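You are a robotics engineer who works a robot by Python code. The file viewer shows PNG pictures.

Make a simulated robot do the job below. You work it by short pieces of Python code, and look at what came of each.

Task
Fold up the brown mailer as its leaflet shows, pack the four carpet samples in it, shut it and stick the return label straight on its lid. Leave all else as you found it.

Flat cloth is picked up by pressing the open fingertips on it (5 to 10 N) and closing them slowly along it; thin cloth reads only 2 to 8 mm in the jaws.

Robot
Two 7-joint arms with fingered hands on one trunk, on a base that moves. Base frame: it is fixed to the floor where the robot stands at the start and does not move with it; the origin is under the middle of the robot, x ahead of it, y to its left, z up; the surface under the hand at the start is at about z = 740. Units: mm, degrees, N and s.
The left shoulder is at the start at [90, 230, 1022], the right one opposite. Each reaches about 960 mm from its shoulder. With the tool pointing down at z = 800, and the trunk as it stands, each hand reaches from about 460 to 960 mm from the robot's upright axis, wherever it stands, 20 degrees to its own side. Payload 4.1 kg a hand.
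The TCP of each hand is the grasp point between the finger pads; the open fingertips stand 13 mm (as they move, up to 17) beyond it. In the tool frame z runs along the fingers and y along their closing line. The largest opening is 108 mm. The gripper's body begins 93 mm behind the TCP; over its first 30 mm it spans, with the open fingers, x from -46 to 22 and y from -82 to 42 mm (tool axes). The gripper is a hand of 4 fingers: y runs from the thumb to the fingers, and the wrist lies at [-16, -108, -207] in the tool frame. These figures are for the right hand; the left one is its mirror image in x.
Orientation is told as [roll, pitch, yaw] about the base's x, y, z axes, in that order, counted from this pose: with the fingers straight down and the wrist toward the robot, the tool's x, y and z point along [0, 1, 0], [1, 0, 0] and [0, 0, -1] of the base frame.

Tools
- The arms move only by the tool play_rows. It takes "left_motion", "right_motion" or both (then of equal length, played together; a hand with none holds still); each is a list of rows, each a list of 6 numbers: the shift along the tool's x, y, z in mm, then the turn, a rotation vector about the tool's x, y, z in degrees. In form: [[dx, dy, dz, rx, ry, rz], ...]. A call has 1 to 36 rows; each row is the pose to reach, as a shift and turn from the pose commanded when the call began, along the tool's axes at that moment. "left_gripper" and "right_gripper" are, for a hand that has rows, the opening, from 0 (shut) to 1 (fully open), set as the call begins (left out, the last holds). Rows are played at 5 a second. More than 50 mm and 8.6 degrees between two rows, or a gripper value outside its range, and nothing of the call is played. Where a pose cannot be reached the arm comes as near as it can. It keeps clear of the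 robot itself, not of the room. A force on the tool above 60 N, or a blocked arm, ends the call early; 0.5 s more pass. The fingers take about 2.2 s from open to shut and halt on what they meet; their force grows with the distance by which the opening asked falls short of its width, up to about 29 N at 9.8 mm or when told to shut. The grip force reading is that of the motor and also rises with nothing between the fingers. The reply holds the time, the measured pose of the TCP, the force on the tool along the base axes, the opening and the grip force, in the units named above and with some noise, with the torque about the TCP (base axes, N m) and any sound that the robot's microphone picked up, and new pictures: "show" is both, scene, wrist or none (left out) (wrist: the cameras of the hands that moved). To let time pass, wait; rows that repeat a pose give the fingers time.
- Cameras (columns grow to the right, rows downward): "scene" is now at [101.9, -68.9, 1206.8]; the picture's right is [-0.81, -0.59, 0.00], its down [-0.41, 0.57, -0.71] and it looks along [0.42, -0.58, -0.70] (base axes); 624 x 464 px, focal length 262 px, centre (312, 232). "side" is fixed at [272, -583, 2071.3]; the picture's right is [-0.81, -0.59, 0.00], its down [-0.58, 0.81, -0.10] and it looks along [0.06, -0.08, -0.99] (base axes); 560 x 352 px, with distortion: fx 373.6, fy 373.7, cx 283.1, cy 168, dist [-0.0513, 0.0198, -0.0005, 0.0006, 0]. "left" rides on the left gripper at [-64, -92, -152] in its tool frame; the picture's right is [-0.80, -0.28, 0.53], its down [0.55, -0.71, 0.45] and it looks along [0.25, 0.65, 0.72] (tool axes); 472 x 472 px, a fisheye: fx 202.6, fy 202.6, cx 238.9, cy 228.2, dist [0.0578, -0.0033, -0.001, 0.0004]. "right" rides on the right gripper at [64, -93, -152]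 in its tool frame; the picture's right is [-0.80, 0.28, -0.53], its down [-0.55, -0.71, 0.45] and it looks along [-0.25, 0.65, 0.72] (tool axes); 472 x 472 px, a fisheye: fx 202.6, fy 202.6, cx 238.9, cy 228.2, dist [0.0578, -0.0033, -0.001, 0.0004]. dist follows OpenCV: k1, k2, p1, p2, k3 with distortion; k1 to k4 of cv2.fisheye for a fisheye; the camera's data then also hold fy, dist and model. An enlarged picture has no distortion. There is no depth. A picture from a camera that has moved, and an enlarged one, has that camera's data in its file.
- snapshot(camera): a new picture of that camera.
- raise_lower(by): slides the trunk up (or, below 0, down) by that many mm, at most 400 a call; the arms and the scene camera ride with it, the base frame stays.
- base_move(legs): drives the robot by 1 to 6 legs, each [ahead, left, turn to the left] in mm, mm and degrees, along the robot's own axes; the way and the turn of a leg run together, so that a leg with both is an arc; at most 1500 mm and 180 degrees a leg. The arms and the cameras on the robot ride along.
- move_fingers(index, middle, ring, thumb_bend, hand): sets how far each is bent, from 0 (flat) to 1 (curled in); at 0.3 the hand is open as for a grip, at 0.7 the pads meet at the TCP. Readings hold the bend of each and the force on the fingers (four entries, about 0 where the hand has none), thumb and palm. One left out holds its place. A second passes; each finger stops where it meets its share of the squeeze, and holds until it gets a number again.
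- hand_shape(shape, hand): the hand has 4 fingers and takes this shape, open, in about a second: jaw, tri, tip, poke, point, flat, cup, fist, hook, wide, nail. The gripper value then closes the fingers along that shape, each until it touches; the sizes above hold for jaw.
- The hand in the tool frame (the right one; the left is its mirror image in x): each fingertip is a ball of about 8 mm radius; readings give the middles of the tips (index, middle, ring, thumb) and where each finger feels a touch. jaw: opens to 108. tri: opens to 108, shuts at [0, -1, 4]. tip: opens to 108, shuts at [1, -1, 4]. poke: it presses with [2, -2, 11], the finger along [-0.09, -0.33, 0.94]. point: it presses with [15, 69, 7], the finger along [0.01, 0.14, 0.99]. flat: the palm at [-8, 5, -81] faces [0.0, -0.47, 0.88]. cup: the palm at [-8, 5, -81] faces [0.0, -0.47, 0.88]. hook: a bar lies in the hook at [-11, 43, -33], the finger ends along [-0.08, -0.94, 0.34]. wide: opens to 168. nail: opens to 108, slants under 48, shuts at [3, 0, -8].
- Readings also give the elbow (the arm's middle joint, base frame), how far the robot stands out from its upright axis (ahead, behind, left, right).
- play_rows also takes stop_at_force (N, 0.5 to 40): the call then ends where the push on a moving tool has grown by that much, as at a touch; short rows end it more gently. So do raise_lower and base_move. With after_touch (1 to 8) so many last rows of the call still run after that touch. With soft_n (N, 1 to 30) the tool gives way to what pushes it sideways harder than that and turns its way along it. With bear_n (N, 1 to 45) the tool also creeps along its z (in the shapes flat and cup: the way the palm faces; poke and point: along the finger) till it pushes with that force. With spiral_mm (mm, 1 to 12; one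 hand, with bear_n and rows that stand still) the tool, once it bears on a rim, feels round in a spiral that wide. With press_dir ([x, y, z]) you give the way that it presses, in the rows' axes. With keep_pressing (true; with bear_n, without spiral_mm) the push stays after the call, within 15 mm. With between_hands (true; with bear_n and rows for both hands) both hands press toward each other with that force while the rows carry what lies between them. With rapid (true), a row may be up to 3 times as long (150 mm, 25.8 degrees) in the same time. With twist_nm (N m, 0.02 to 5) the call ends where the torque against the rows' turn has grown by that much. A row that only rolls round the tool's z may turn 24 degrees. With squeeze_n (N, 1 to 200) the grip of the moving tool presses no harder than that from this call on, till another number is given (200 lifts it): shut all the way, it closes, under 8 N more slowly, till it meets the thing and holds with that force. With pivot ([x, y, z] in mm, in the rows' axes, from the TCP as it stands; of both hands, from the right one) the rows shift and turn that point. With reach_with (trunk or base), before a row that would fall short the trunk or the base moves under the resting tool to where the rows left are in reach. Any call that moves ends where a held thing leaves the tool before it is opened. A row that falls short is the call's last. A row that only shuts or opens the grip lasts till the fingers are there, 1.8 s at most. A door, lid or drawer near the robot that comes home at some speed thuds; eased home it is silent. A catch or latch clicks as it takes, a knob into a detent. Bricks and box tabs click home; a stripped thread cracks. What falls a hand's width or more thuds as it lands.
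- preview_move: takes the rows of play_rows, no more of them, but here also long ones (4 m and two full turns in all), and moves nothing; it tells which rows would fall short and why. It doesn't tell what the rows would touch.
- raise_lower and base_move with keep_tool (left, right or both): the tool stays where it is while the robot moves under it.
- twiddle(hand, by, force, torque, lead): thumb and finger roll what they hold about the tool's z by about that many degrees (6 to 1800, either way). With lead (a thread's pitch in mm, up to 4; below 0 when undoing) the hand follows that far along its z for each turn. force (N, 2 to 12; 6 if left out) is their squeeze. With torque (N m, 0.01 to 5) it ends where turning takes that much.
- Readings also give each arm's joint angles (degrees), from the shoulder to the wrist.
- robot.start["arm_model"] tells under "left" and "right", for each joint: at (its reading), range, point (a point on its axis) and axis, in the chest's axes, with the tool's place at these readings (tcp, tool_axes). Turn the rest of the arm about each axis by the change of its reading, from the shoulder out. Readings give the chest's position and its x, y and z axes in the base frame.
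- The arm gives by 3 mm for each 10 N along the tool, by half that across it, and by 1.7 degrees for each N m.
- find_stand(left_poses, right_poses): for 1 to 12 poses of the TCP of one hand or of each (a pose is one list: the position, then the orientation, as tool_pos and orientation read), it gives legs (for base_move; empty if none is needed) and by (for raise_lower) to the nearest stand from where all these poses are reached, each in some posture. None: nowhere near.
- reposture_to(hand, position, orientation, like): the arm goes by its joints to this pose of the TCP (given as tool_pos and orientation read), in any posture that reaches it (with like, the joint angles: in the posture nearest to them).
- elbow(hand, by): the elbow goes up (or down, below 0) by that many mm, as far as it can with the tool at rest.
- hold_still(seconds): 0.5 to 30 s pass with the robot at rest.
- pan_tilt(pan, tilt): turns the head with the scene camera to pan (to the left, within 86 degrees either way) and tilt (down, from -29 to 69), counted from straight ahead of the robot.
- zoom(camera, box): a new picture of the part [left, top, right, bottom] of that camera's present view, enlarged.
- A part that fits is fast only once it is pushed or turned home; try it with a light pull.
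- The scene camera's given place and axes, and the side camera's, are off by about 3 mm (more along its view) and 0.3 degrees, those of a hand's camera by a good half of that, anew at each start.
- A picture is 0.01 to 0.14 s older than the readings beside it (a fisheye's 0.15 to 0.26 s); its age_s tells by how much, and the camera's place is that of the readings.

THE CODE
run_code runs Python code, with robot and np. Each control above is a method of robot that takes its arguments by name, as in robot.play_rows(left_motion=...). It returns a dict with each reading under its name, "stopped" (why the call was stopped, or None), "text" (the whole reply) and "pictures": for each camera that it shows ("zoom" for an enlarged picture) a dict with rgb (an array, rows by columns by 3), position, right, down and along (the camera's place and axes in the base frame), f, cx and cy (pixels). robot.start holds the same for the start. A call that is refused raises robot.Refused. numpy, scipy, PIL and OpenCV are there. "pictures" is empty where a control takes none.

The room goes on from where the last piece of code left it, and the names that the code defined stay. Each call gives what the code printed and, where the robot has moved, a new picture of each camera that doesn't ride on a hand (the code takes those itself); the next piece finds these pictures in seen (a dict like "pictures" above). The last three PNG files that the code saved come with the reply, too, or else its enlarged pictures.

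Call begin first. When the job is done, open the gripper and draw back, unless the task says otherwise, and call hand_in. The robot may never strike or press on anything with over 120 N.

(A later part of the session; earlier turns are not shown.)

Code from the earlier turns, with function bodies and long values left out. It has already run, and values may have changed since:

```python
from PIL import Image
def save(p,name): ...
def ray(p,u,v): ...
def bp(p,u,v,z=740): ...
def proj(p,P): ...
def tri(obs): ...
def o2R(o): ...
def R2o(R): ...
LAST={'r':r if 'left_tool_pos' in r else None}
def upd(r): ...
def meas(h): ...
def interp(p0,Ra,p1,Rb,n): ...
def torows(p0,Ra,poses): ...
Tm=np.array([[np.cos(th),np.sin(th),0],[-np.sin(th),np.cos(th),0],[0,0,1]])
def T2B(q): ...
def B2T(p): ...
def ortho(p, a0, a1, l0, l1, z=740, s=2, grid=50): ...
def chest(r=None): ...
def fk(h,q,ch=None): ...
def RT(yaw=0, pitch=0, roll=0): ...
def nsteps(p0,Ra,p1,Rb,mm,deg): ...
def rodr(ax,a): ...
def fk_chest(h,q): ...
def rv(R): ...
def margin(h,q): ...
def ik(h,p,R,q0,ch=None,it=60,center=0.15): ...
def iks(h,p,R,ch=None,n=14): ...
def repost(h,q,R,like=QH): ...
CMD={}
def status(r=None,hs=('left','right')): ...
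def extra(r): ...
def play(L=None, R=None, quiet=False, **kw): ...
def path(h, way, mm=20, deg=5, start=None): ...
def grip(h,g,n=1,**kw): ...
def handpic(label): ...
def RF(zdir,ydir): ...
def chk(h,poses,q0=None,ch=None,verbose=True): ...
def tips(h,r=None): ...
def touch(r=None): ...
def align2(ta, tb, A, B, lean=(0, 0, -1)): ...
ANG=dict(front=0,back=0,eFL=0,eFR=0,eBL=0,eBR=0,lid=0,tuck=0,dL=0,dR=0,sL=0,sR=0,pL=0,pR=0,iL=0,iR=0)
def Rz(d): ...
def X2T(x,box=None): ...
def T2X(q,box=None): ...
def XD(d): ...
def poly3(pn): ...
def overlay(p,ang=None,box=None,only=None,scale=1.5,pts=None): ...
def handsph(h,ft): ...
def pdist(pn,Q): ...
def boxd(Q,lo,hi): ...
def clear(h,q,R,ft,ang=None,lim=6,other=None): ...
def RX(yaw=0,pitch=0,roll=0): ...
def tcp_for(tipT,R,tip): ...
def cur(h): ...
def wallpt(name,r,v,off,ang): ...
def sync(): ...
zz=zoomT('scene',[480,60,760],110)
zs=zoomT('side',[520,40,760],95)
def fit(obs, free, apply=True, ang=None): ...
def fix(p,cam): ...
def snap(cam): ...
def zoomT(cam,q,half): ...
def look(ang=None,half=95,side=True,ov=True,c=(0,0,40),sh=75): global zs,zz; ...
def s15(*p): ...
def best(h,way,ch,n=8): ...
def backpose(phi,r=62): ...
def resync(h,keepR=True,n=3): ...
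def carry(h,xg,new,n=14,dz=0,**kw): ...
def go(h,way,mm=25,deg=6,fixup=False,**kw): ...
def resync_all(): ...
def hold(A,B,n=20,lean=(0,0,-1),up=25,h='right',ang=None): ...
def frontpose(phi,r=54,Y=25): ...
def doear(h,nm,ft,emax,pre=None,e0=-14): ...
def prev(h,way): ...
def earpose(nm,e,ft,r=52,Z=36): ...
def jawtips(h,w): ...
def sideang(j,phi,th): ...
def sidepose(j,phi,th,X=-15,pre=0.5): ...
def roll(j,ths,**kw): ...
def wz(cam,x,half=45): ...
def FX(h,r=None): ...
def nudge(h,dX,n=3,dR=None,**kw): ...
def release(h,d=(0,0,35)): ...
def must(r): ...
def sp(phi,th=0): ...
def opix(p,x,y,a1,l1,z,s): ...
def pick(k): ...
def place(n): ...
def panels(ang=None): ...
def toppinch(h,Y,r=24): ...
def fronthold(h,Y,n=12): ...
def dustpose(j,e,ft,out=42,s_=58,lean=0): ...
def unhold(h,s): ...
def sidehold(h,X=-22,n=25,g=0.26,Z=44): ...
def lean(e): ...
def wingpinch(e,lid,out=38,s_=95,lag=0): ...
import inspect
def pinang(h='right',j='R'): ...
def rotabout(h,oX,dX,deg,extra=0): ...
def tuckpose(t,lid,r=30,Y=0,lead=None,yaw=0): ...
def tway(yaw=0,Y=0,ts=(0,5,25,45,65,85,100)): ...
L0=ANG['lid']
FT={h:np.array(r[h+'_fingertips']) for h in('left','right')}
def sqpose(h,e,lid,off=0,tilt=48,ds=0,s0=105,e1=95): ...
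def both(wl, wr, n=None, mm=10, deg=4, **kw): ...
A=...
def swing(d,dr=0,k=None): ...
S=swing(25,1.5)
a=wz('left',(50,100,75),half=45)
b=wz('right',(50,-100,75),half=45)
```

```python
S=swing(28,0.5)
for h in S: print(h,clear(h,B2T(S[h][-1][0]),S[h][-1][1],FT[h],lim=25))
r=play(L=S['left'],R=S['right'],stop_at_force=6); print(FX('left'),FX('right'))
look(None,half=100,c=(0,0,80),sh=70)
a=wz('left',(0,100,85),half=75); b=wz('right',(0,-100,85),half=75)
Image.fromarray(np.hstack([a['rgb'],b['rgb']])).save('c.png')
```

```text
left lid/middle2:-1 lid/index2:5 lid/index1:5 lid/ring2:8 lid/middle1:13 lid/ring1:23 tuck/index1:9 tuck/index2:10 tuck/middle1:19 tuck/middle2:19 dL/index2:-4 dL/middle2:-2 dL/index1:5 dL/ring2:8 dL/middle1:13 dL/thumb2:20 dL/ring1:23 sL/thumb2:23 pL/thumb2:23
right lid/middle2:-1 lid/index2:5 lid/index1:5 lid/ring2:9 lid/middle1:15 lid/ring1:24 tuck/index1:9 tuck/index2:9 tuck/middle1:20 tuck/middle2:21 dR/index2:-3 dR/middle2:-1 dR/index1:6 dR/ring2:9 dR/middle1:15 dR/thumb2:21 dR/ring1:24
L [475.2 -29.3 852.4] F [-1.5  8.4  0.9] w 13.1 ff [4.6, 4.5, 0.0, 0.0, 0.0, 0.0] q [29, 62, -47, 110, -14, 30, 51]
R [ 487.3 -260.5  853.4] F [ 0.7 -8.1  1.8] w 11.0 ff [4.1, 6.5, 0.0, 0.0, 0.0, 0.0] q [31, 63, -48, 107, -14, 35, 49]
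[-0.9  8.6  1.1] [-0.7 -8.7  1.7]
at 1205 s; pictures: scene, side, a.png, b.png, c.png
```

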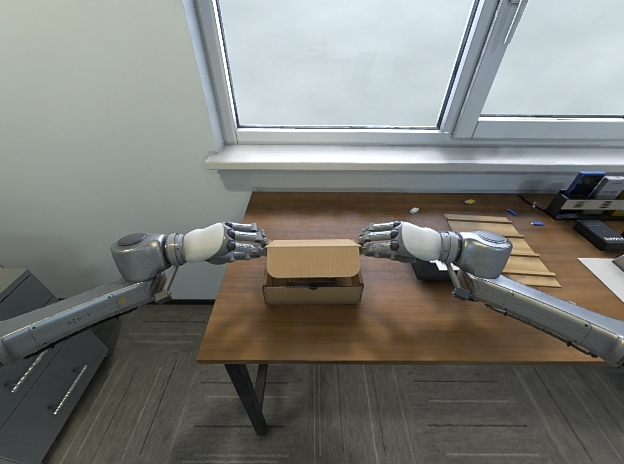

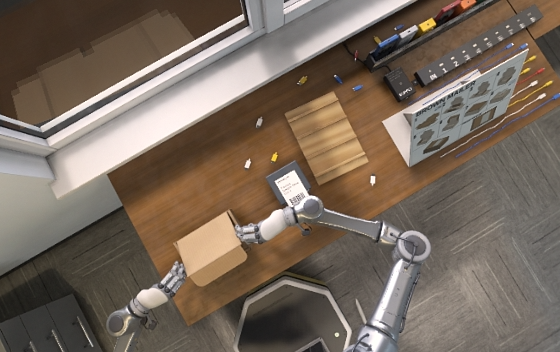

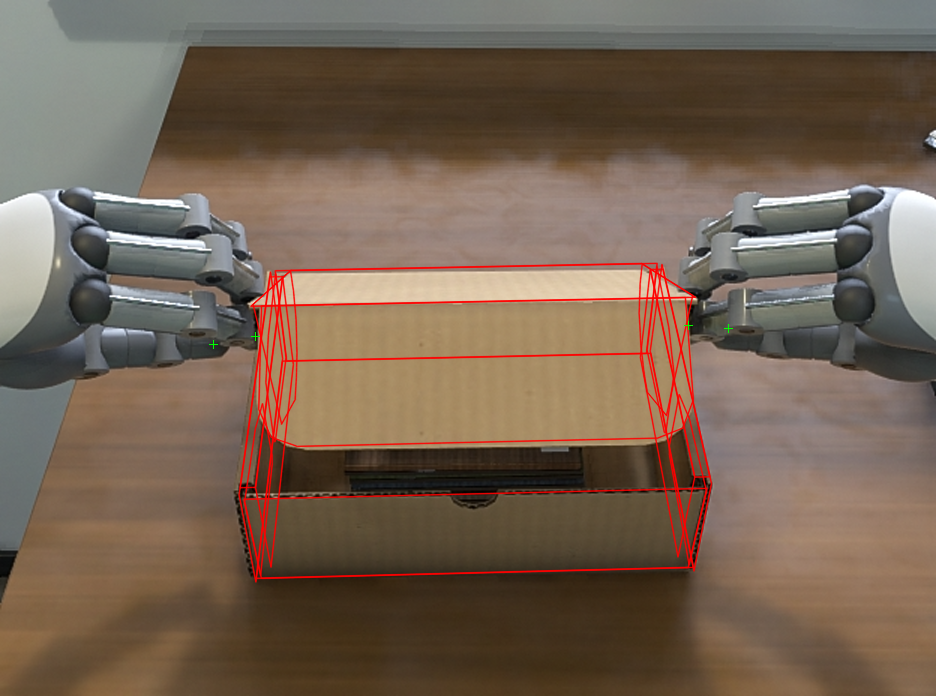

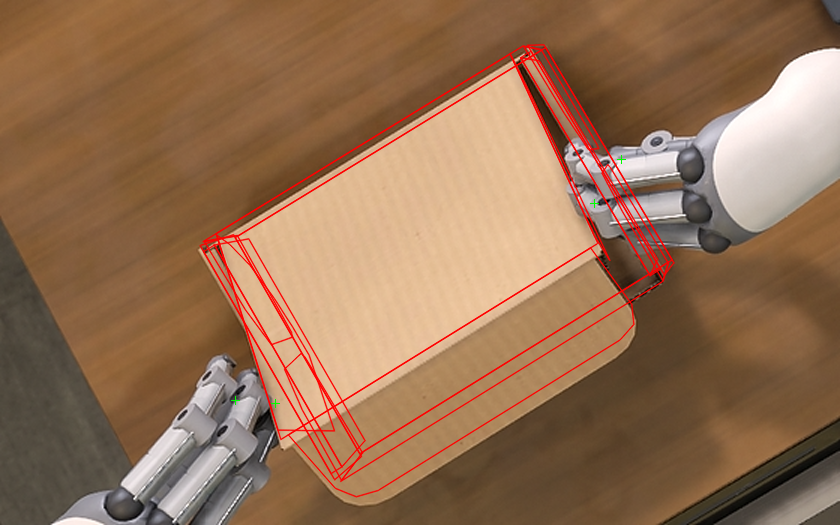

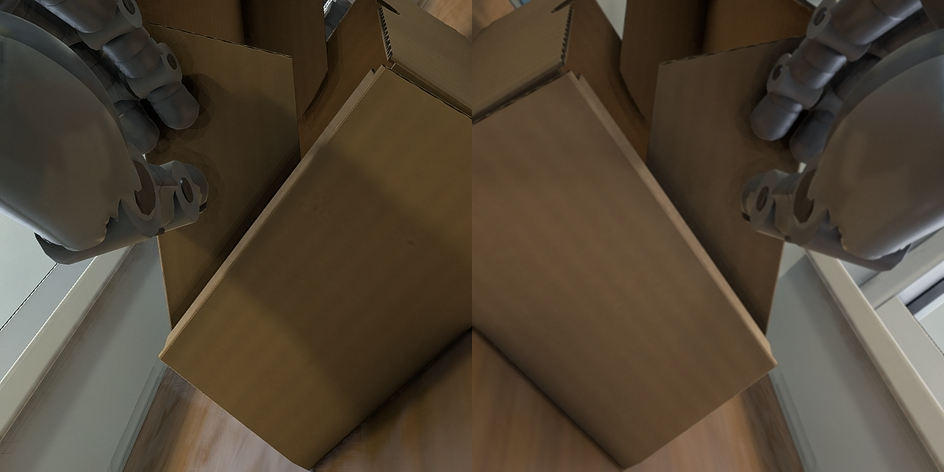

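```python
def shifted(h,d): return (B2T(CMD[h][0])+XD(d),CMD[h][1])
r=both([shifted('left',(0,8,0))],[shifted('right',(0,-8,0))],mm=1.5,quiet=True)
r=both([shifted('left',(0,45,25))],[shifted('right',(0,-45,25))],mm=12)
upd(robot.hold_still(seconds=1.5))
look(dict(lid=45,dL=89,dR=89),half=100,c=(0,0,80),sh=70)
a=wz('left',(0,100,85),half=65); b=wz('right',(0,-100,85),half=65)
Image.fromarray(np.hstack([a['rgb'],b['rgb']])).save('c.png')
```

```text
L [473.3  22.5 876.6] F [ 0.5 -0.5 -0.1] w 14.6 ff [0.1, 0.0, 0.0, 0.0, 0.0, 0.0] q [27, 68, -43, 109, -11, 37, 52]
R [ 487.9 -312.3  877.1] F [-0.3 -0.4 -0.7] w 12.4 ff [0.1, 0.0, 0.1, 0.0, 0.0, 0.0] q [30, 68, -44, 106, -10, 41, 50]
at 1210 s; pictures: scene, side, a.png, b.png, c.png
```

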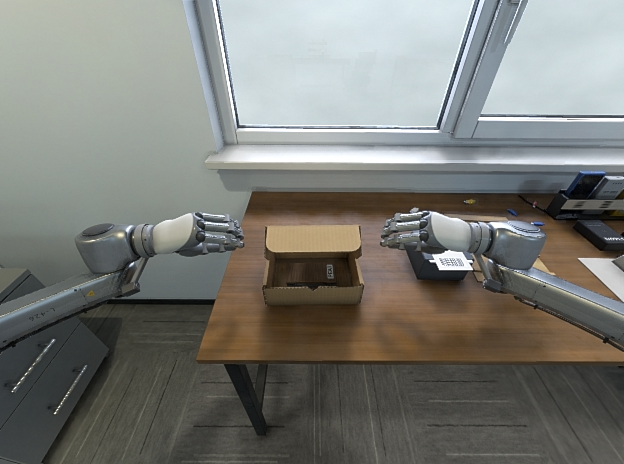

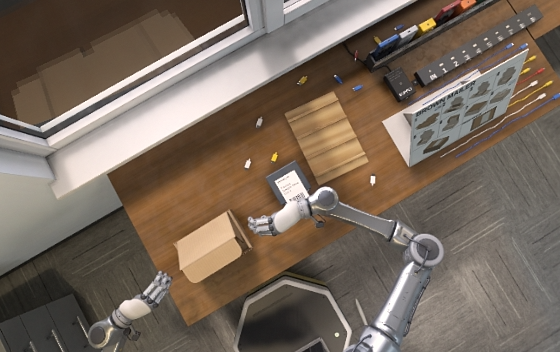

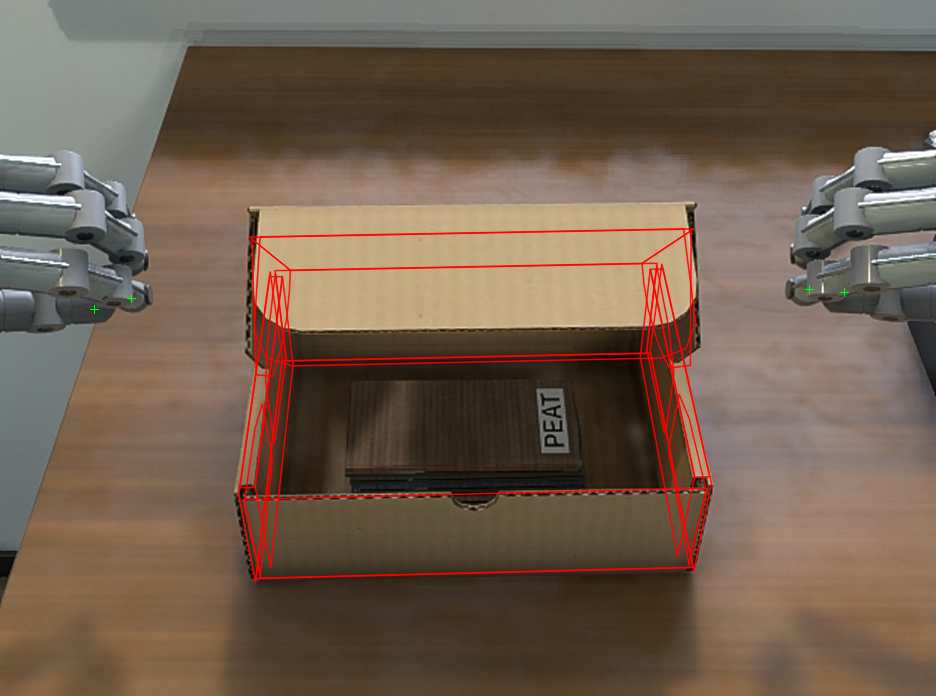

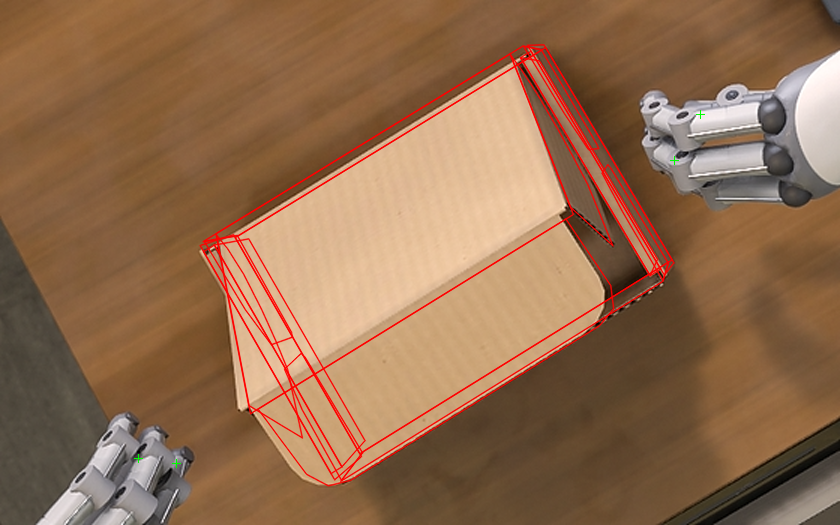

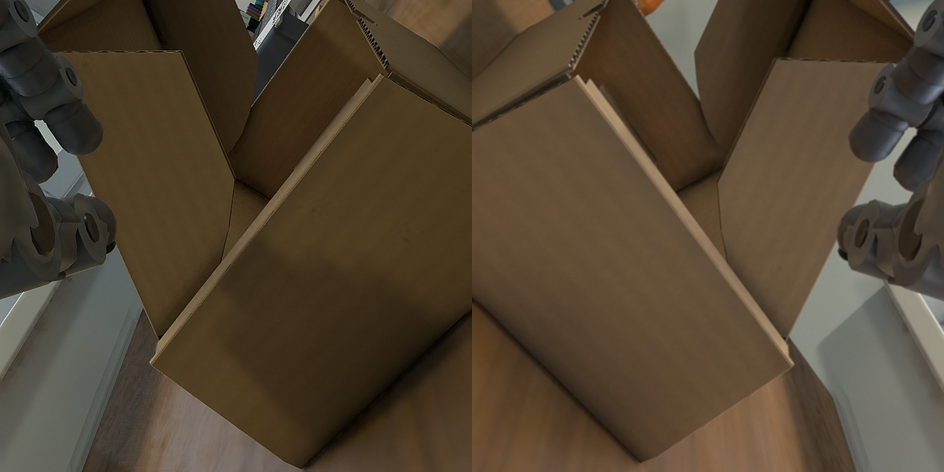

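```python
fit([(zz,('front',0,105.5),s15(252,578)),(zz,('front',0,-105.5),s15(692,570)),(zz,('front',68,105.5),s15(237,497)),(zz,('front',68,-105.5),s15(710,490)),(zz,('lid',143,97),s15(250,209)),(zz,('lid',143,-97),s15(694,204)),(zs,('lid',143,97),s15(241,408)),(zs,('lid',143,-97),s15(566,209)),(zz,('tuck',61,0),s15(472,329)),(zs,('front',68,-105.5),s15(663,283)),(zs,('lid',0,97),s15(211,247)),(zs,('lid',0,-97),s15(515,63)),(zz,('dL',59,117),s15(248,352)),(zz,('dR',59,117),s15(699,347))],['a','l','psi','lid','tuck','dL','dR','back','front'],ang=dict(lid=38,dL=86,dR=86))
def backstop(off=0,Z=42,w=75,lean=(-0.3,-0.25,-1)):
    ft=jawtips('left',w)
    return align2(ft[3],ft[0],wallpt('back',Z,45,-9.3-off,{}),wallpt('back',Z,-45,-9.3-off,{}),XD(lean))
qb,Rb=backstop(); print(qb,clear('left',qb,Rb,jawtips('left',75),lim=20))
print('left',LAST['r']['left_joint angles'])
for b in best('left',[(qb+XD([25,0,90]),Rb),(qb,Rb)],None,n=10)[:5]: print('  ',b)
WT=45
def closepose(beta,th,r=35,s_=None,Y=-3,w=WT,ft=None):
    # middle finger on the lid, thumb on the tuck's outer face
    ft=jawtips('right',w) if ft is None else ft
    A={'lid':180-ANG['back']-beta,'tuck':th}
    f=(ft[0]+ft[1])/2; f[0]=0; t=ft[3].copy(); t[0]=0; D=np.linalg.norm(f-t)
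    T_=wallpt('tuck',r,Y,-9.3,A)
    if s_ is None:
        ss=np.linspace(80,140,601); s_=ss[np.argmin([abs(np.linalg.norm(wallpt('lid',x,Y,-9.3,A)-T_)-D) for x in ss])]
    F_=wallpt('lid',s_,Y,-9.3,A); T_=F_+(T_-F_)/np.linalg.norm(T_-F_)*D
    q,R=align2(t,f,T_,F_,XD([0.5,0,-1])); return q,R,A,s_
way=[]
for be,th in((53,60),(40,60),(29,62),(28,68),(28,85),(27,101),(19,99)):
    q,R,A,s_=closepose(be,th); way.append((q,R)); print(be,th,q,round(s_),clear('right',q,R,jawtips('right',WT),A,lim=10,other=('left',qb,Rb,jawtips('left',75))))
print('right',LAST['r']['right_joint angles'])
for b in best('right',way,None,n=10)[:5]: print('  ',b)
```

```text
{'a': 492.3, 'l': -143.5, 'psi': 2.4, 'lid': 34.9, 'tuck': 69.0, 'dL': 87.9, 'dR': 85.8, 'back': 91.4, 'front': 87.0} res [4, 1, -4, 0, 3, 1, -4, 0, -2, 1, -1, 0, -2, -1, -1, -1, 1, 0, -1, 0, 6, -3, 0, 0, 0, 2, 0, 0]
[ 577.5 -139.8  786. ] back/index2:1 back/thumb2:1 back/index1:13 back/middle2:18 lid/thumb2:7 lid/index2:8 lid/index1:13
left [27.0, 67.7, -42.8, 109.0, -11.1, 36.6, 51.5]
   (44, [89, 34, -89, 50, -38, 70, 128], [82, 34, -90, 57, -42, 61, 127], 1033)
   (35, [78, 31, -51, 71, 105, -80, -21], [69, 31, -53, 78, 100, -75, -21], 959)
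53 60 [ 472.3 -147.3  922.6] 120 lid/index2:0 lid/middle2:1 lid/ring2:4 tuck/thumb2:1
40 60 [ 449.2 -148.3  898.9] 120 lid/index2:0 lid/middle2:1 lid/ring2:4 tuck/thumb2:1
29 62 [ 434.5 -148.9  874.6] 120 lid/index2:0 lid/middle2:1 lid/ring2:4 tuck/thumb2:1
28 68 [ 434.4 -148.9  870.2] 118 lid/index2:0 lid/middle2:1 lid/ring2:4 tuck/thumb2:1
28 85 [ 439.  -148.7  864.6] 114 lid/index2:0 lid/middle2:1 lid/ring2:3 tuck/thumb2:0
27 101 [ 445.2 -148.4  857.4] 106 lid/index2:0 lid/middle2:1 lid/ring2:3 tuck/thumb2:0
19 99 [ 438.6 -148.7  840.8] 107 front/thumb2:5 lid/index2:0 lid/middle2:1 lid/ring2:3 tuck/thumb2:1
right [29.5, 68.3, -44.5, 105.7, -10.4, 41.0, 49.6]
   (13, [106, 45, -87, 97, -89, 75, -106], [113, 25, -107, 131, -144, 98, -42], 1211)
   (1, [117, 46, -101, 121, 89, -64, 97], [80, 34, -101, 140, 5, -114, 120], 1012)
at 1210 s; pictures: none, as the robot has not moved
```

```python
ANG.update(back=90,lid=36.5)
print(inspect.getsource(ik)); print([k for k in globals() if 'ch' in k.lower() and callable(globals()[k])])
print({k:v for k,v in LAST['r'].items() if 'chest' in k or 'base' in k or 'robot' in k})
```

```text
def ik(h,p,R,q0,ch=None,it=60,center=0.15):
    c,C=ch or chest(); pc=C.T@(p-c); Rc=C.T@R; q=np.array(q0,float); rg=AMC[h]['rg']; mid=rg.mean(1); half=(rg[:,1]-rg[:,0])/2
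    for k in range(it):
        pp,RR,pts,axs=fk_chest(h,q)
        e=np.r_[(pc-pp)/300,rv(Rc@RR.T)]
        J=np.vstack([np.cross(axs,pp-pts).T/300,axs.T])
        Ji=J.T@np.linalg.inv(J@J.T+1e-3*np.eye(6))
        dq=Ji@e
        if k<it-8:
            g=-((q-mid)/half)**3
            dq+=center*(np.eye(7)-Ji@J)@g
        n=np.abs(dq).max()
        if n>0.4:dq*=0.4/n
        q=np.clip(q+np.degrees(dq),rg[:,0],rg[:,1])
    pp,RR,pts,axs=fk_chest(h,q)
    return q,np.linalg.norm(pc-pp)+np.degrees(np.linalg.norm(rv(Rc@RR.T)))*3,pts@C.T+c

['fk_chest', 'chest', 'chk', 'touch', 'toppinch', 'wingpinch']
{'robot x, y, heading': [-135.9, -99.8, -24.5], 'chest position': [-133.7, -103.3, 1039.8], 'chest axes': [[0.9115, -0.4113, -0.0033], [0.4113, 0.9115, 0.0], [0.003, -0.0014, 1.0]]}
at 1210 s; pictures: none, as the robot has not moved
```

```python
c0,C0=chest()
def closepose(beta,th,r=35,s_=None,Y=-3,w=WT,ft=None,side=0):
    ft=jawtips('right',w) if ft is None else np.array(ft)
    A={'lid':180-ANG['back']-beta,'tuck':th}
    f=(ft[0]+ft[1])/2; f[0]=0; t=ft[3].copy(); t[0]=0; D=np.linalg.norm(f-t)
    T_=wallpt('tuck',r,Y,-9.3,A)
    if s_ is None:
        ss=np.linspace(80,140,121); s_=ss[np.argmin([abs(np.linalg.norm(wallpt('lid',x,Y,-9.3,A)-T_)-D) for x in ss])]
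    F_=wallpt('lid',s_,Y,-9.3,A); T_=F_+(T_-F_)/np.linalg.norm(T_-F_)*D
    q,R=align2(t,f,T_,F_,XD([0.5,side,-1])); return q,R,A,s_
KEY=((53,60),(40,60),(29,62),(28,68),(28,85),(27,101),(19,99))
qb,Rb=backstop()
for side in (0,0.15):
  way=[closepose(be,th,side=side)[:2] for be,th in KEY]; print([round(R2o(w[1])[1]) for w in way])
  for da,dz in ((-70,0),(-120,0),(-70,70),(-120,70)):
    ch=(c0+T2B(np.array([da,0,dz])),C0)
    print(side,da,dz,'R',best('right',way,ch,n=8)[:2])
    if side==0: print('     L',best('left',[(qb+XD([25,0,90]),Rb),(qb,Rb)],ch,n=6)[:2])
```

```text
[16, 3, -9, -13, -20, -23, -32]
0 -70 0 R [(14, [105, 41, -88, 83, -88, 74, -118], [107, 32, -104, 122, -150, 89, -54], 1190), (13, [95, 42, -77, 107, 80, -84, 84], [69, 36, -87, 129, 1, -102, 103], 957)]
     L [(20, [89, 10, -28, 22, 85, -93, -47], [73, 15, -35, 48, 86, -87, -37], 960)]
0 -120 0 R [(21, [95, 38, -76, 95, 80, -83, 76], [68, 37, -83, 121, 1, -94, 99], 952), (12, [101, 38, -84, 71, -90, 76, -126], [104, 35, -102, 115, -152, 83, -61], 1172)]
     L []
0 -70 70 R [(8, [100, 40, -90, 84, -93, 69, -114], [101, 27, -110, 119, -156, 91, -49], 1208)]
     L []
0 -120 70 R [(26, [82, 34, -69, 96, 67, -88, 76], [54, 32, -78, 114, -11, -89, 92], 931), (25, [100, 38, -95, 97, 82, -66, 82], [58, 33, -83, 115, -8, -89, 98], 958)]
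     L []
[16, 3, -9, -13, -20, -23, -32]
0.15 -70 0 R [(12, [93, 47, -76, 110, 80, -75, 89], [61, 39, -80, 130, -5, -94, 100], 918)]
0.15 -120 0 R [(21, [82, 38, -59, 98, 72, -88, 78], [58, 37, -73, 122, -4, -86, 94], 901)]
0.15 -70 70 R [(16, [88, 45, -81, 111, 72, -71, 92], [48, 34, -77, 122, -16, -87, 95], 908), (15, [124, 37, -128, 111, 88, -29, 100], [54, 37, -84, 123, -14, -88, 102], 943)]
0.15 -120 70 R []
at 1210 s; pictures: none, as the robot has not moved
```

```python
r=both([shifted('left',(30,20,110))],[shifted('right',(30,-20,110))],mm=25,quiet=True)
r=upd(robot.base_move(legs=[[-80,0,0]])); print(r['stopped'],r['robot x, y, heading'],B2T(r['chest position']))
resync('left');resync('right');status()
qb,Rb=backstop(lean=(-0.25,-0.5,-1)); print(qb,clear('left',qb,Rb,jawtips('left',75),lim=20))
print('L',best('left',[(qb+XD([25,0,90]),Rb),(qb,Rb)],None,n=8)[:3])
way=[closepose(be,th)[:2] for be,th in KEY]
print('R',best('right',way,None,n=10)[:3])
look(None,half=90,c=(0,0,80),sh=70)
```

```text
None [-204.8, -69.5, -24.2] [-155.  -149.7 1039.1]
L [423.7  39.6 983.4] F [ 0.2  0.3 -0.3] w 14.6 ff [0.0, 0.0, 0.0, 0.0, 0.0, 0.0] q [38, 74, -42, 107, -7, 39, 62]
R [ 440.7 -333.1  987.4] F [-0.7 -0.2  0.3] w 12.4 ff [0.0, 0.0, 0.1, 0.0, 0.0, 0.0] q [41, 74, -44, 102, -7, 44, 60]
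[ 578.5 -139.7  785.9] back/thumb2:0 back/index2:1 back/index1:11 back/middle2:19 back/thumb1:19 lid/thumb2:5 lid/index2:6 lid/index1:11 lid/thumb1:18
L [(25, [88, 13, -35, 27, 89, -90, -45], [74, 17, -40, 49, 90, -84, -38], 967), (12, [95, 2, 121, 22, 114, 95, 99], [93, -11, 119, 47, 119, 96, 84], 1020)]
R [(14, [96, 41, -77, 105, 80, -84, 83], [69, 37, -86, 128, 1, -101, 103], 957)]
at 1216 s; pictures: scene, side, a.png, b.png
```

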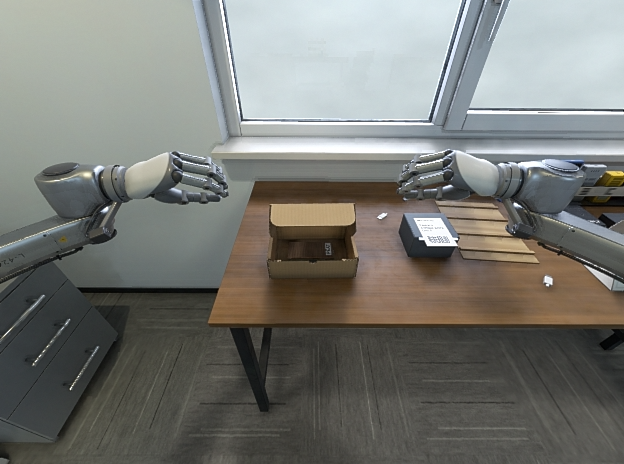

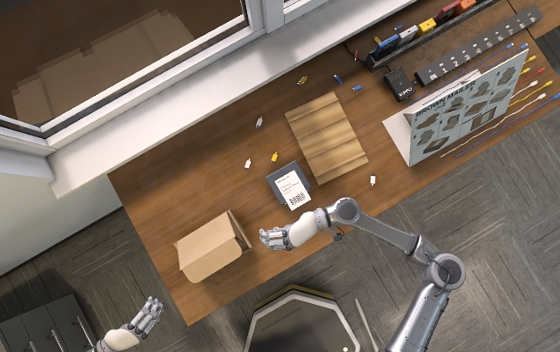

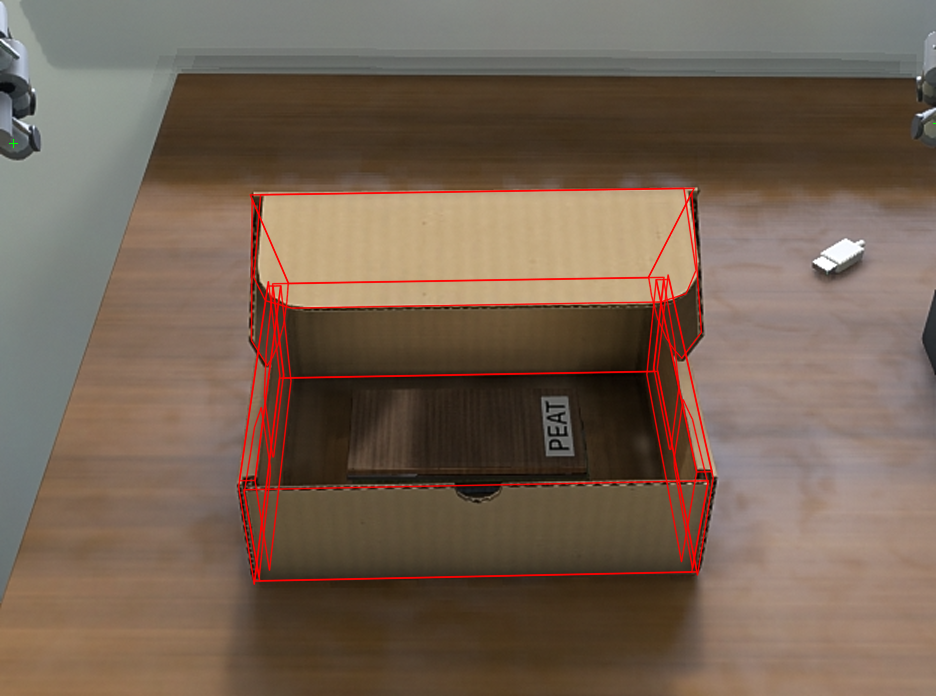

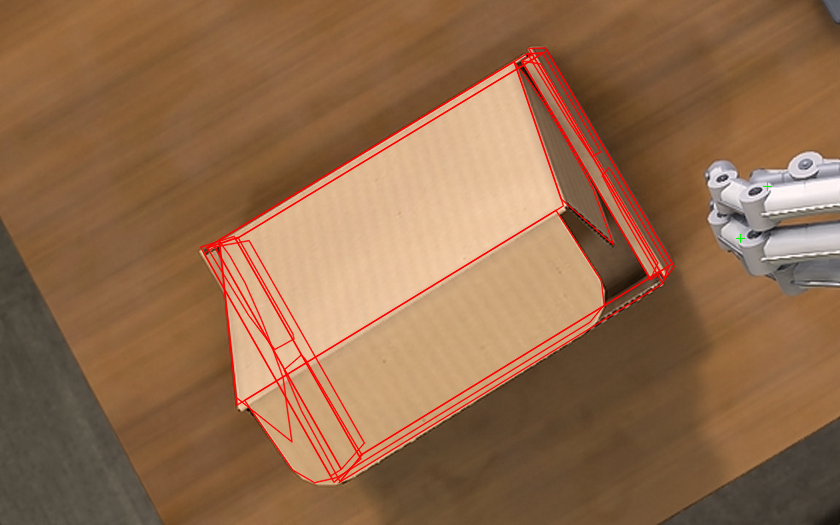

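```python
grip('left',75/108,4,quiet=True); FT['left']=np.array(LAST['r']['left_fingertips']); print(FT['left'])
def backstop(off=0,Z=42,lean=(-0.22,0,-1)):
    ft=FT['left']
    return align2(ft[3],ft[0],wallpt('back',Z-4,45,-9.3-off,{}),wallpt('back',Z+4,-45,-9.3-off,{}),XD(lean))
qb,Rb=backstop()
repost('left',np.array([500,90,950.]),Rb,like=[74,40,-40,70,95,-80,-30])
way=[(np.array([585,30,900.]),Rb),(qb+XD([22,30,65]),Rb),(qb+XD([12,0,20]),Rb),(qb+XD([7,0,0]),Rb)]
for w in way: print(clear('left',*w,FT['left'],lim=25))
assert prev('left',way)
must(go('left',way[:2],quiet=True,fixup=True)); must(go('left',way[2:],mm=10,stop_at_force=3))
print(T2X(tips('left')),LAST['r']['chest position'])
look(None,half=90,c=(0,0,80),sh=70)
```

```text
[[ -8.   45.4   3.2]
 [  9.3  45.3   3.7]
 [ 27.7  44.9   0.1]
 [  5.1 -46.1   2.9]]
ik [ 71.  56. -39.  79. 117. -91. -33.] 0.0
left None [498.8  88.9 950.5] [70.8, 56.4, -39.3, 80.5, 118.0, -90.3, -33.2] chest 1040.2


back/thumb2:12 back/index2:13 lid/index2:13 lid/thumb2:14
back/thumb2:7 back/index2:7 back/index1:18 back/thumb1:20 back/middle2:24 lid/index2:12 lid/thumb2:12 lid/index1:18 lid/thumb1:20
every row is in reach
L [ 585.1 -137.9  787.7] F [ 0.4  0.1 -0.7] w 76.3 ff [0.0, 0.0, 0.0, 0.1, 0.0, 0.0] q [74, 22, -48, 52, 101, -77, -41]
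[[ 90.9 -44.4  47.7]
 [107.5 -42.3  43.3]
 [126.  -39.3  42.6]
 [ 90.8  47.7  39.8]] [-203.2, -71.2, 1039.4]
at 1231 s; pictures: scene, side, a.png, b.png
```

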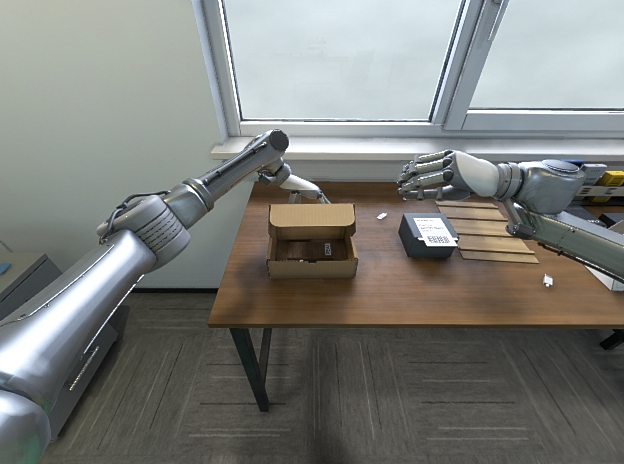

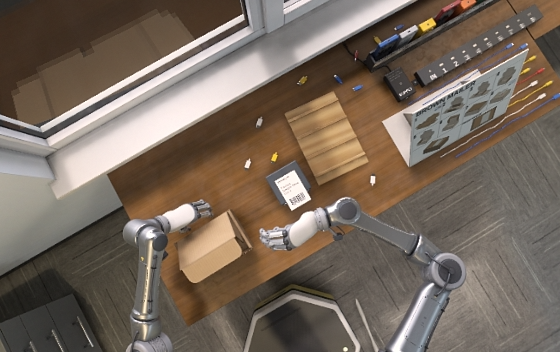

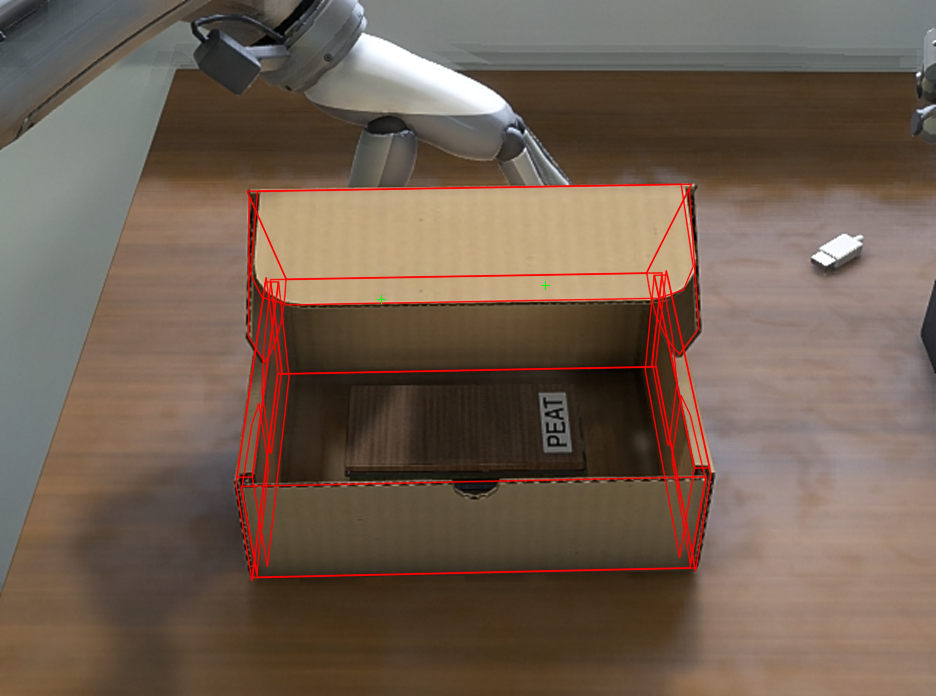

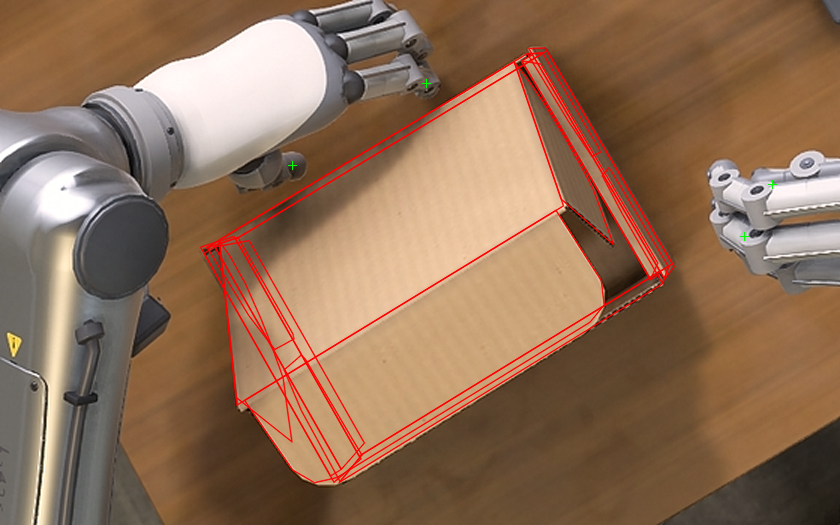

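```python
r=go('left',[(qb+XD([-1.5,0,0]),Rb)]*3,mm=2); print(T2X(tips('left'))[[0,3]])
grip('right',WT/108,4,quiet=True); FT['right']=np.array(LAST['r']['right_fingertips']); print(FT['right'])
q0,R0_,A0,_=closepose(54,56,ft=FT['right'])
must(go('right',(np.array([460,-360,1030.]),None),quiet=True))
repost('right',np.array([490,-340,1000.]),RX(5,5),like=[90,60,-70,110,85,-75,70])
way=[(q0+XD([5,-40,55]),R0_),(q0+XD([8,0,18]),R0_)]
for w in way: print(clear('right',*w,FT['right'],lim=25,other=cur('left')))
assert prev('right',way)
must(go('right',way,fixup=True)); status()
look(None,half=90,c=(0,0,100),sh=70)
```

```text
L [ 576.6 -136.6  787.7] F [0.8 0.5 0.2] w 76.3 ff [0.3, 0.0, 0.0, 0.1, 0.5, 0.0] q [73, 24, -48, 56, 100, -76, -38]
[[ 82.5 -42.8  47.7]
 [ 82.4  49.3  39.8]]
[[  8.9  30.4   4. ]
 [-10.5  29.8   3.9]
 [-26.   30.1   0.5]
 [ -3.3 -30.7   3.3]]
ik [ 92.  69. -71. 116.  79. -77.  64.] 0.0
right stopped (left hand): the held thing left the tool; the commanded pose is now the measured one [ 564.3 -331.6 1097.5] [57.3, 72.2, -50.6, 102.6, 14.3, 11.9, 58.0] chest 1040.7

lid/middle2:19 lid/index2:19 lid/ring2:22 tuck/middle2:22 tuck/index2:22 tuck/ring2:24 tuck/thumb2:24
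every row is in reach
  !! off target right [-25.  -22.3  93.3]
Traceback (most recent call last):
  File "code140", line 9, in <module>
    must(go('right',way,fixup=True)); status()
         ~~^^^^^^^^^^^^^^^^^^^^^^^^
  File "code34", line 6, in go
    tgt=CMD[h]; resync(h); r=play(**{h[0].upper():[tgt]*2},quiet=kw.get('quiet',False))
                             ~~~~^^^^^^^^^^^^^^^^^^^^^^^^^^^^^^^^^^^^^^^^^^^^^^^^^^^^^^
  File "code12", line 21, in play
    r=upd(robot.play_rows(**args,**kw)); extra(r)
          ~~~~~~~~~~~~~~~^^^^^^^^^^^^^
Refused: row 1 steps farther than a row can; nothing moved
at 1241 s; pictures: scene, side
```

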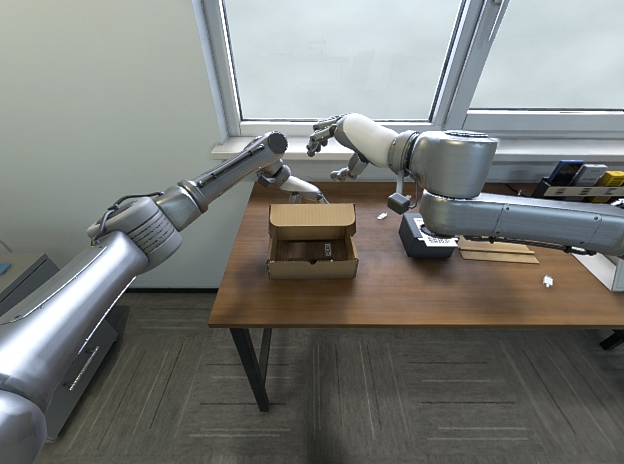

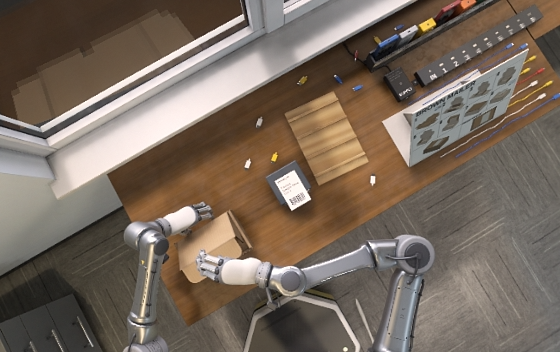

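```python
_repost=repost
def repost(h,q,R,like):
    r=_repost(h,q,R,like)
    if r['stopped']:
        resync('left');resync('right'); raise RuntimeError('repost stopped')
    return r
resync('left');resync('right');status()
must(go('right',(np.array([480,-350,1040.]),None),quiet=True))
repost('right',np.array([490,-340,1000.]),RX(5,5),like=[90,60,-70,110,85,-75,70])
assert prev('right',way)
must(go('right',way,fixup=True)); status()
look(None,half=90,c=(0,0,100),sh=70)
```

```text
L [ 576.8 -137.5  787.7] F [ 0.   0.2 -1.1] w 78.2 ff [0.0, 0.0, 0.0, 0.0, 0.1, 0.0] q [74, 24, -49, 56, 102, -76, -38]
R [ 459.6 -169.3 1037.2] F [ 0.3 -0.1 -1. ] w 41.8 ff [0.0, 0.1, 0.0, 0.0, 0.1, 0.1] q [69, 64, -64, 130, 13, -33, 67]
ik [ 92.  69. -71. 116.  79. -77.  64.] 0.0
right None [ 490.  -340.9  999.7] [91.7, 69.1, -69.7, 117.0, 79.1, -77.8, 64.2] chest 1038.4
every row is in reach
R [ 484.7 -146.8  941.9] F [ 0.9 -0.9  0.4] w 41.8 ff [0.0, 0.0, 0.1, 0.0, 0.0, 0.0] q [96, 39, -73, 98, 86, -88, 78]
L [ 577.2 -136.4  787.9] F [-0.7  0.5  0.4] w 78.2 ff [0.1, 0.0, 0.1, 0.0, 0.0, 0.0] q [74, 24, -49, 57, 102, -76, -38]
R [ 484.7 -146.8  941.9] F [ 0.9 -0.9  0.4] w 41.8 ff [0.0, 0.0, 0.1, 0.0, 0.0, 0.0] q [96, 39, -73, 98, 86, -88, 78]
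at 1254 s; pictures: scene, side, a.png, b.png
```

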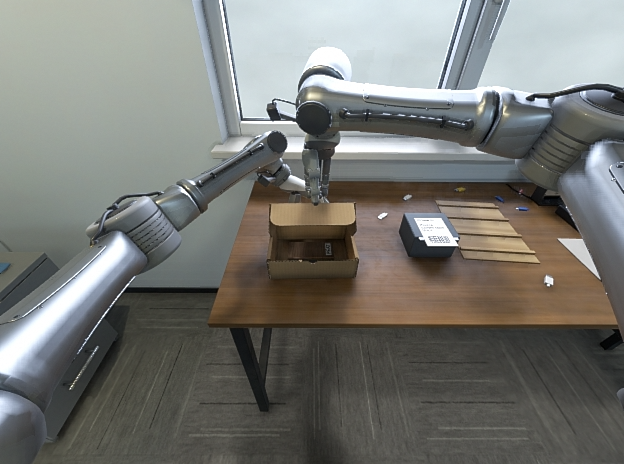

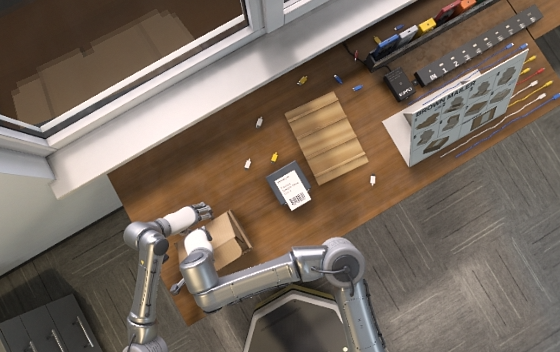

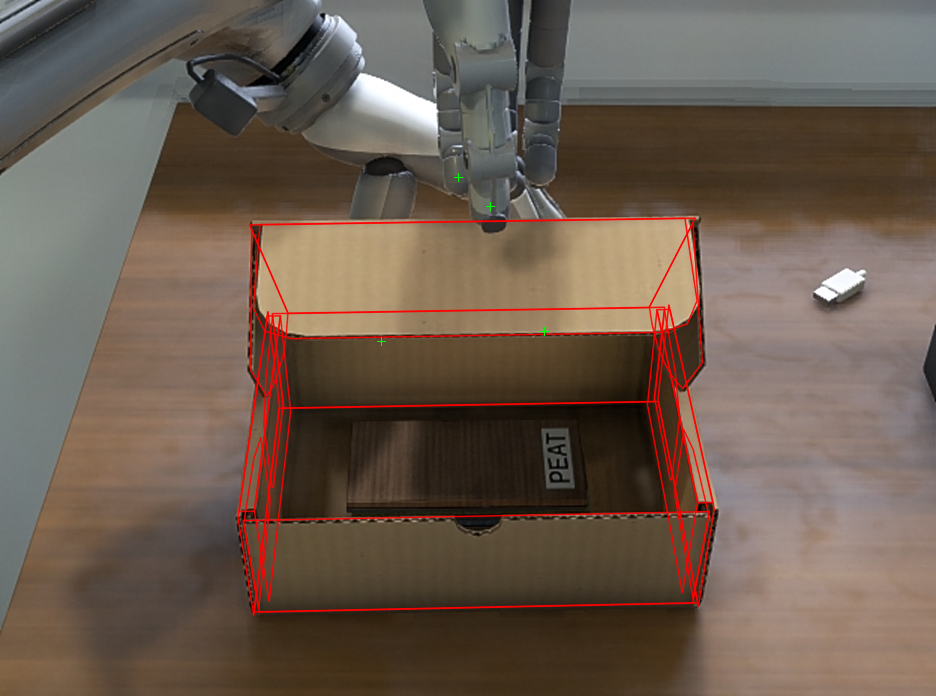

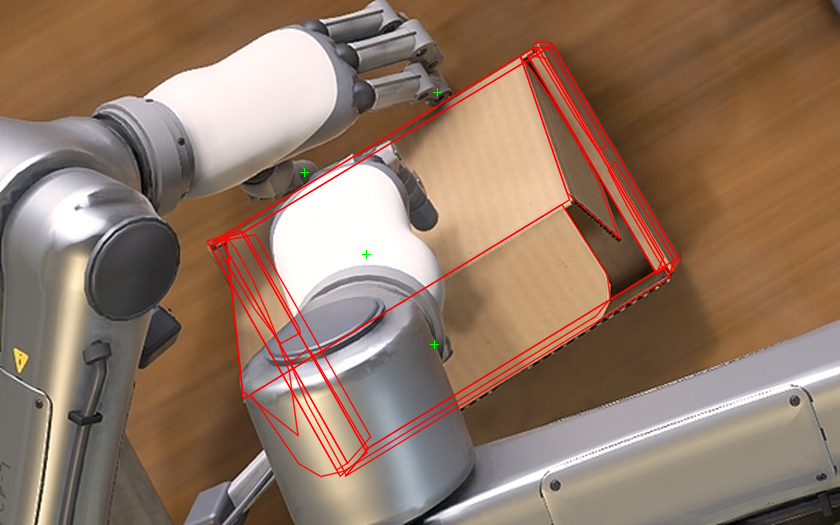

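```python
def cp(b,t,s_=None,r=35): return closepose(b,t,r=r,s_=s_,ft=FT['right'])
way=[cp(54,56,126)[:2],cp(47,56,124)[:2],cp(40,57,122)[:2],cp(34,58,121)[:2],cp(29,60,120)[:2]]
assert prev('right',way)
r=go('right',way+[way[-1]]*2,mm=4,deg=3,stop_at_force=7); print(FX('right')); status(hs=('left',))
look(dict(lid=61),half=90,c=(0,0,80),sh=70)
Image.fromarray(overlay(wz('right',(-60,0,100),half=90),dict(lid=61),only=['lid','tuck','front'])).save('c.png')
```

```text
every row is in reach
R [ 435.4 -150.2  878.1] F [ 1.4 -0.2  1.5] w 43.9 ff [0.1, 2.1, 0.0, 0.1, 0.0, 0.0] q [89, 44, -85, 128, 45, -88, 106]
[ 1.4 -0.1  2. ]
L [ 576.9 -136.8  787.7] F [-0.2  1.  -0.7] w 78.2 ff [0.0, 0.1, 0.0, 0.0, 0.0, 0.1] q [74, 24, -49, 57, 102, -76, -38]
at 1259 s; pictures: scene, side, a.png, b.png, c.png
```

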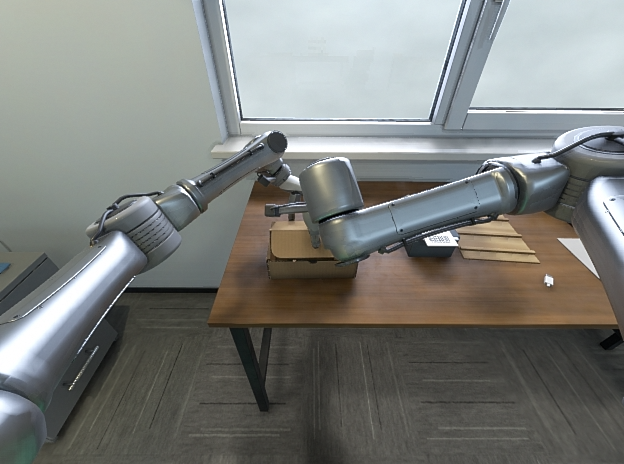

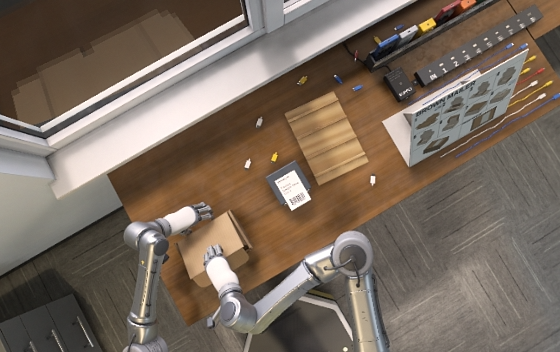

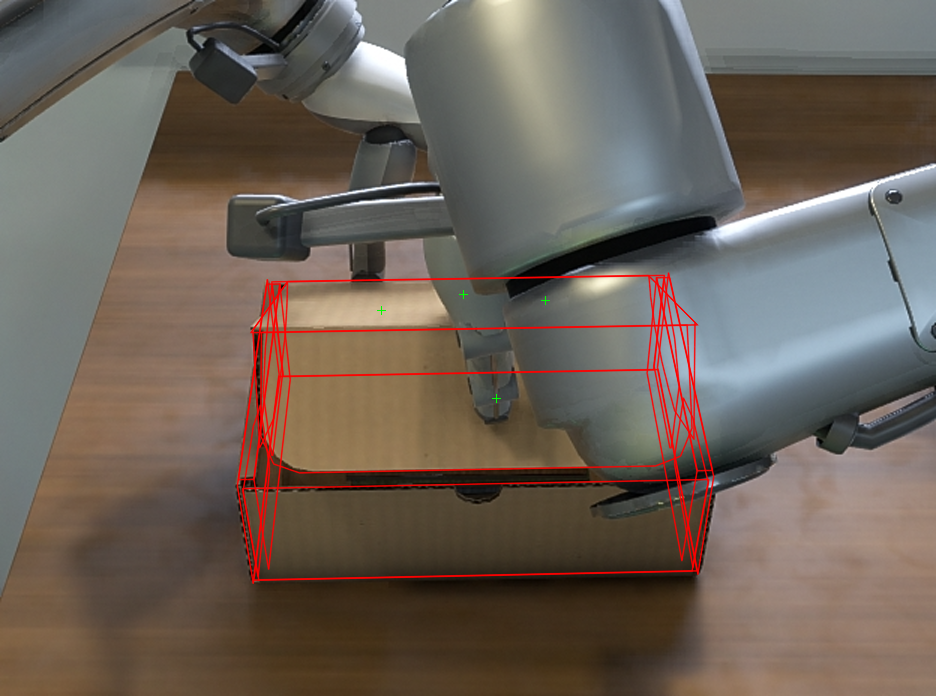

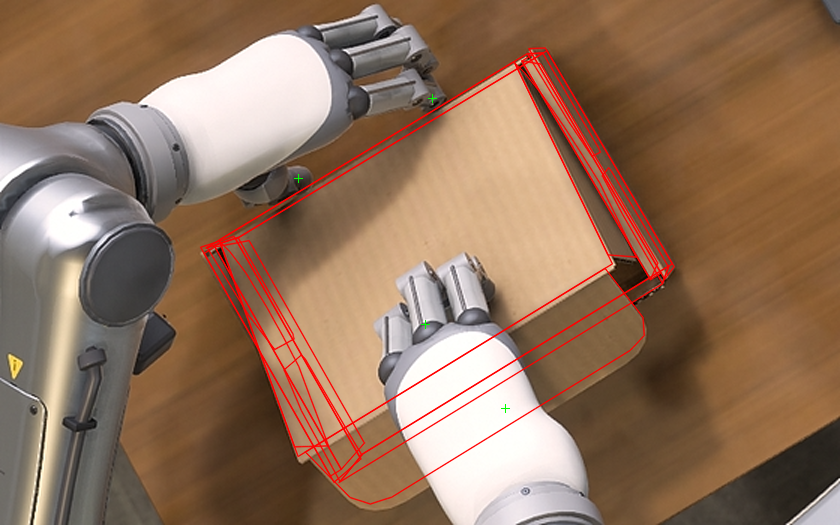

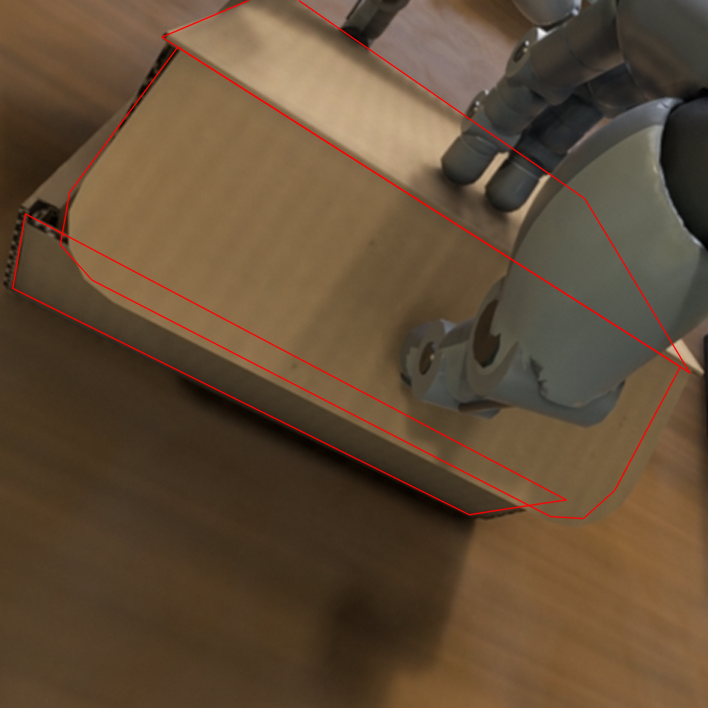

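```python
way=[cp(28.5,68)[:2],cp(28,80)[:2],cp(28,92)[:2],cp(27.5,102)[:2]]
assert prev('right',way)
r=go('right',way+[way[-1]]*2,mm=2.5,deg=2.5,stop_at_force=9); print(FX('right')); status(hs=('left',)); print(T2X(tips('right'))[[1,3]])
A=dict(lid=62.5,tuck=99)
look(A,half=90,c=(0,0,80),sh=70)
Image.fromarray(overlay(wz('right',(-60,0,100),half=90),A,only=['lid','tuck','front'])).save('c.png')
```

```text
every row is in reach
R [ 447.  -149.   859.3] F [-3.1 -0.1  1.9] w 45.6 ff [0.0, 0.1, 0.0, 0.0, 3.8, 0.1] q [86, 41, -93, 129, 24, -92, 113]
[-2.9  0.3  2. ]
L [ 578.  -135.6  789.2] F [3.8 0.4 1.8] w 77.5 ff [2.1, 0.0, 0.0, 0.1, 1.9, 0.0] q [74, 24, -50, 56, 102, -75, -38]
[[-15.6 -13.5 124.7]
 [-73.   -7.  103.9]]
at 1262 s; pictures: scene, side, a.png, b.png, c.png
```

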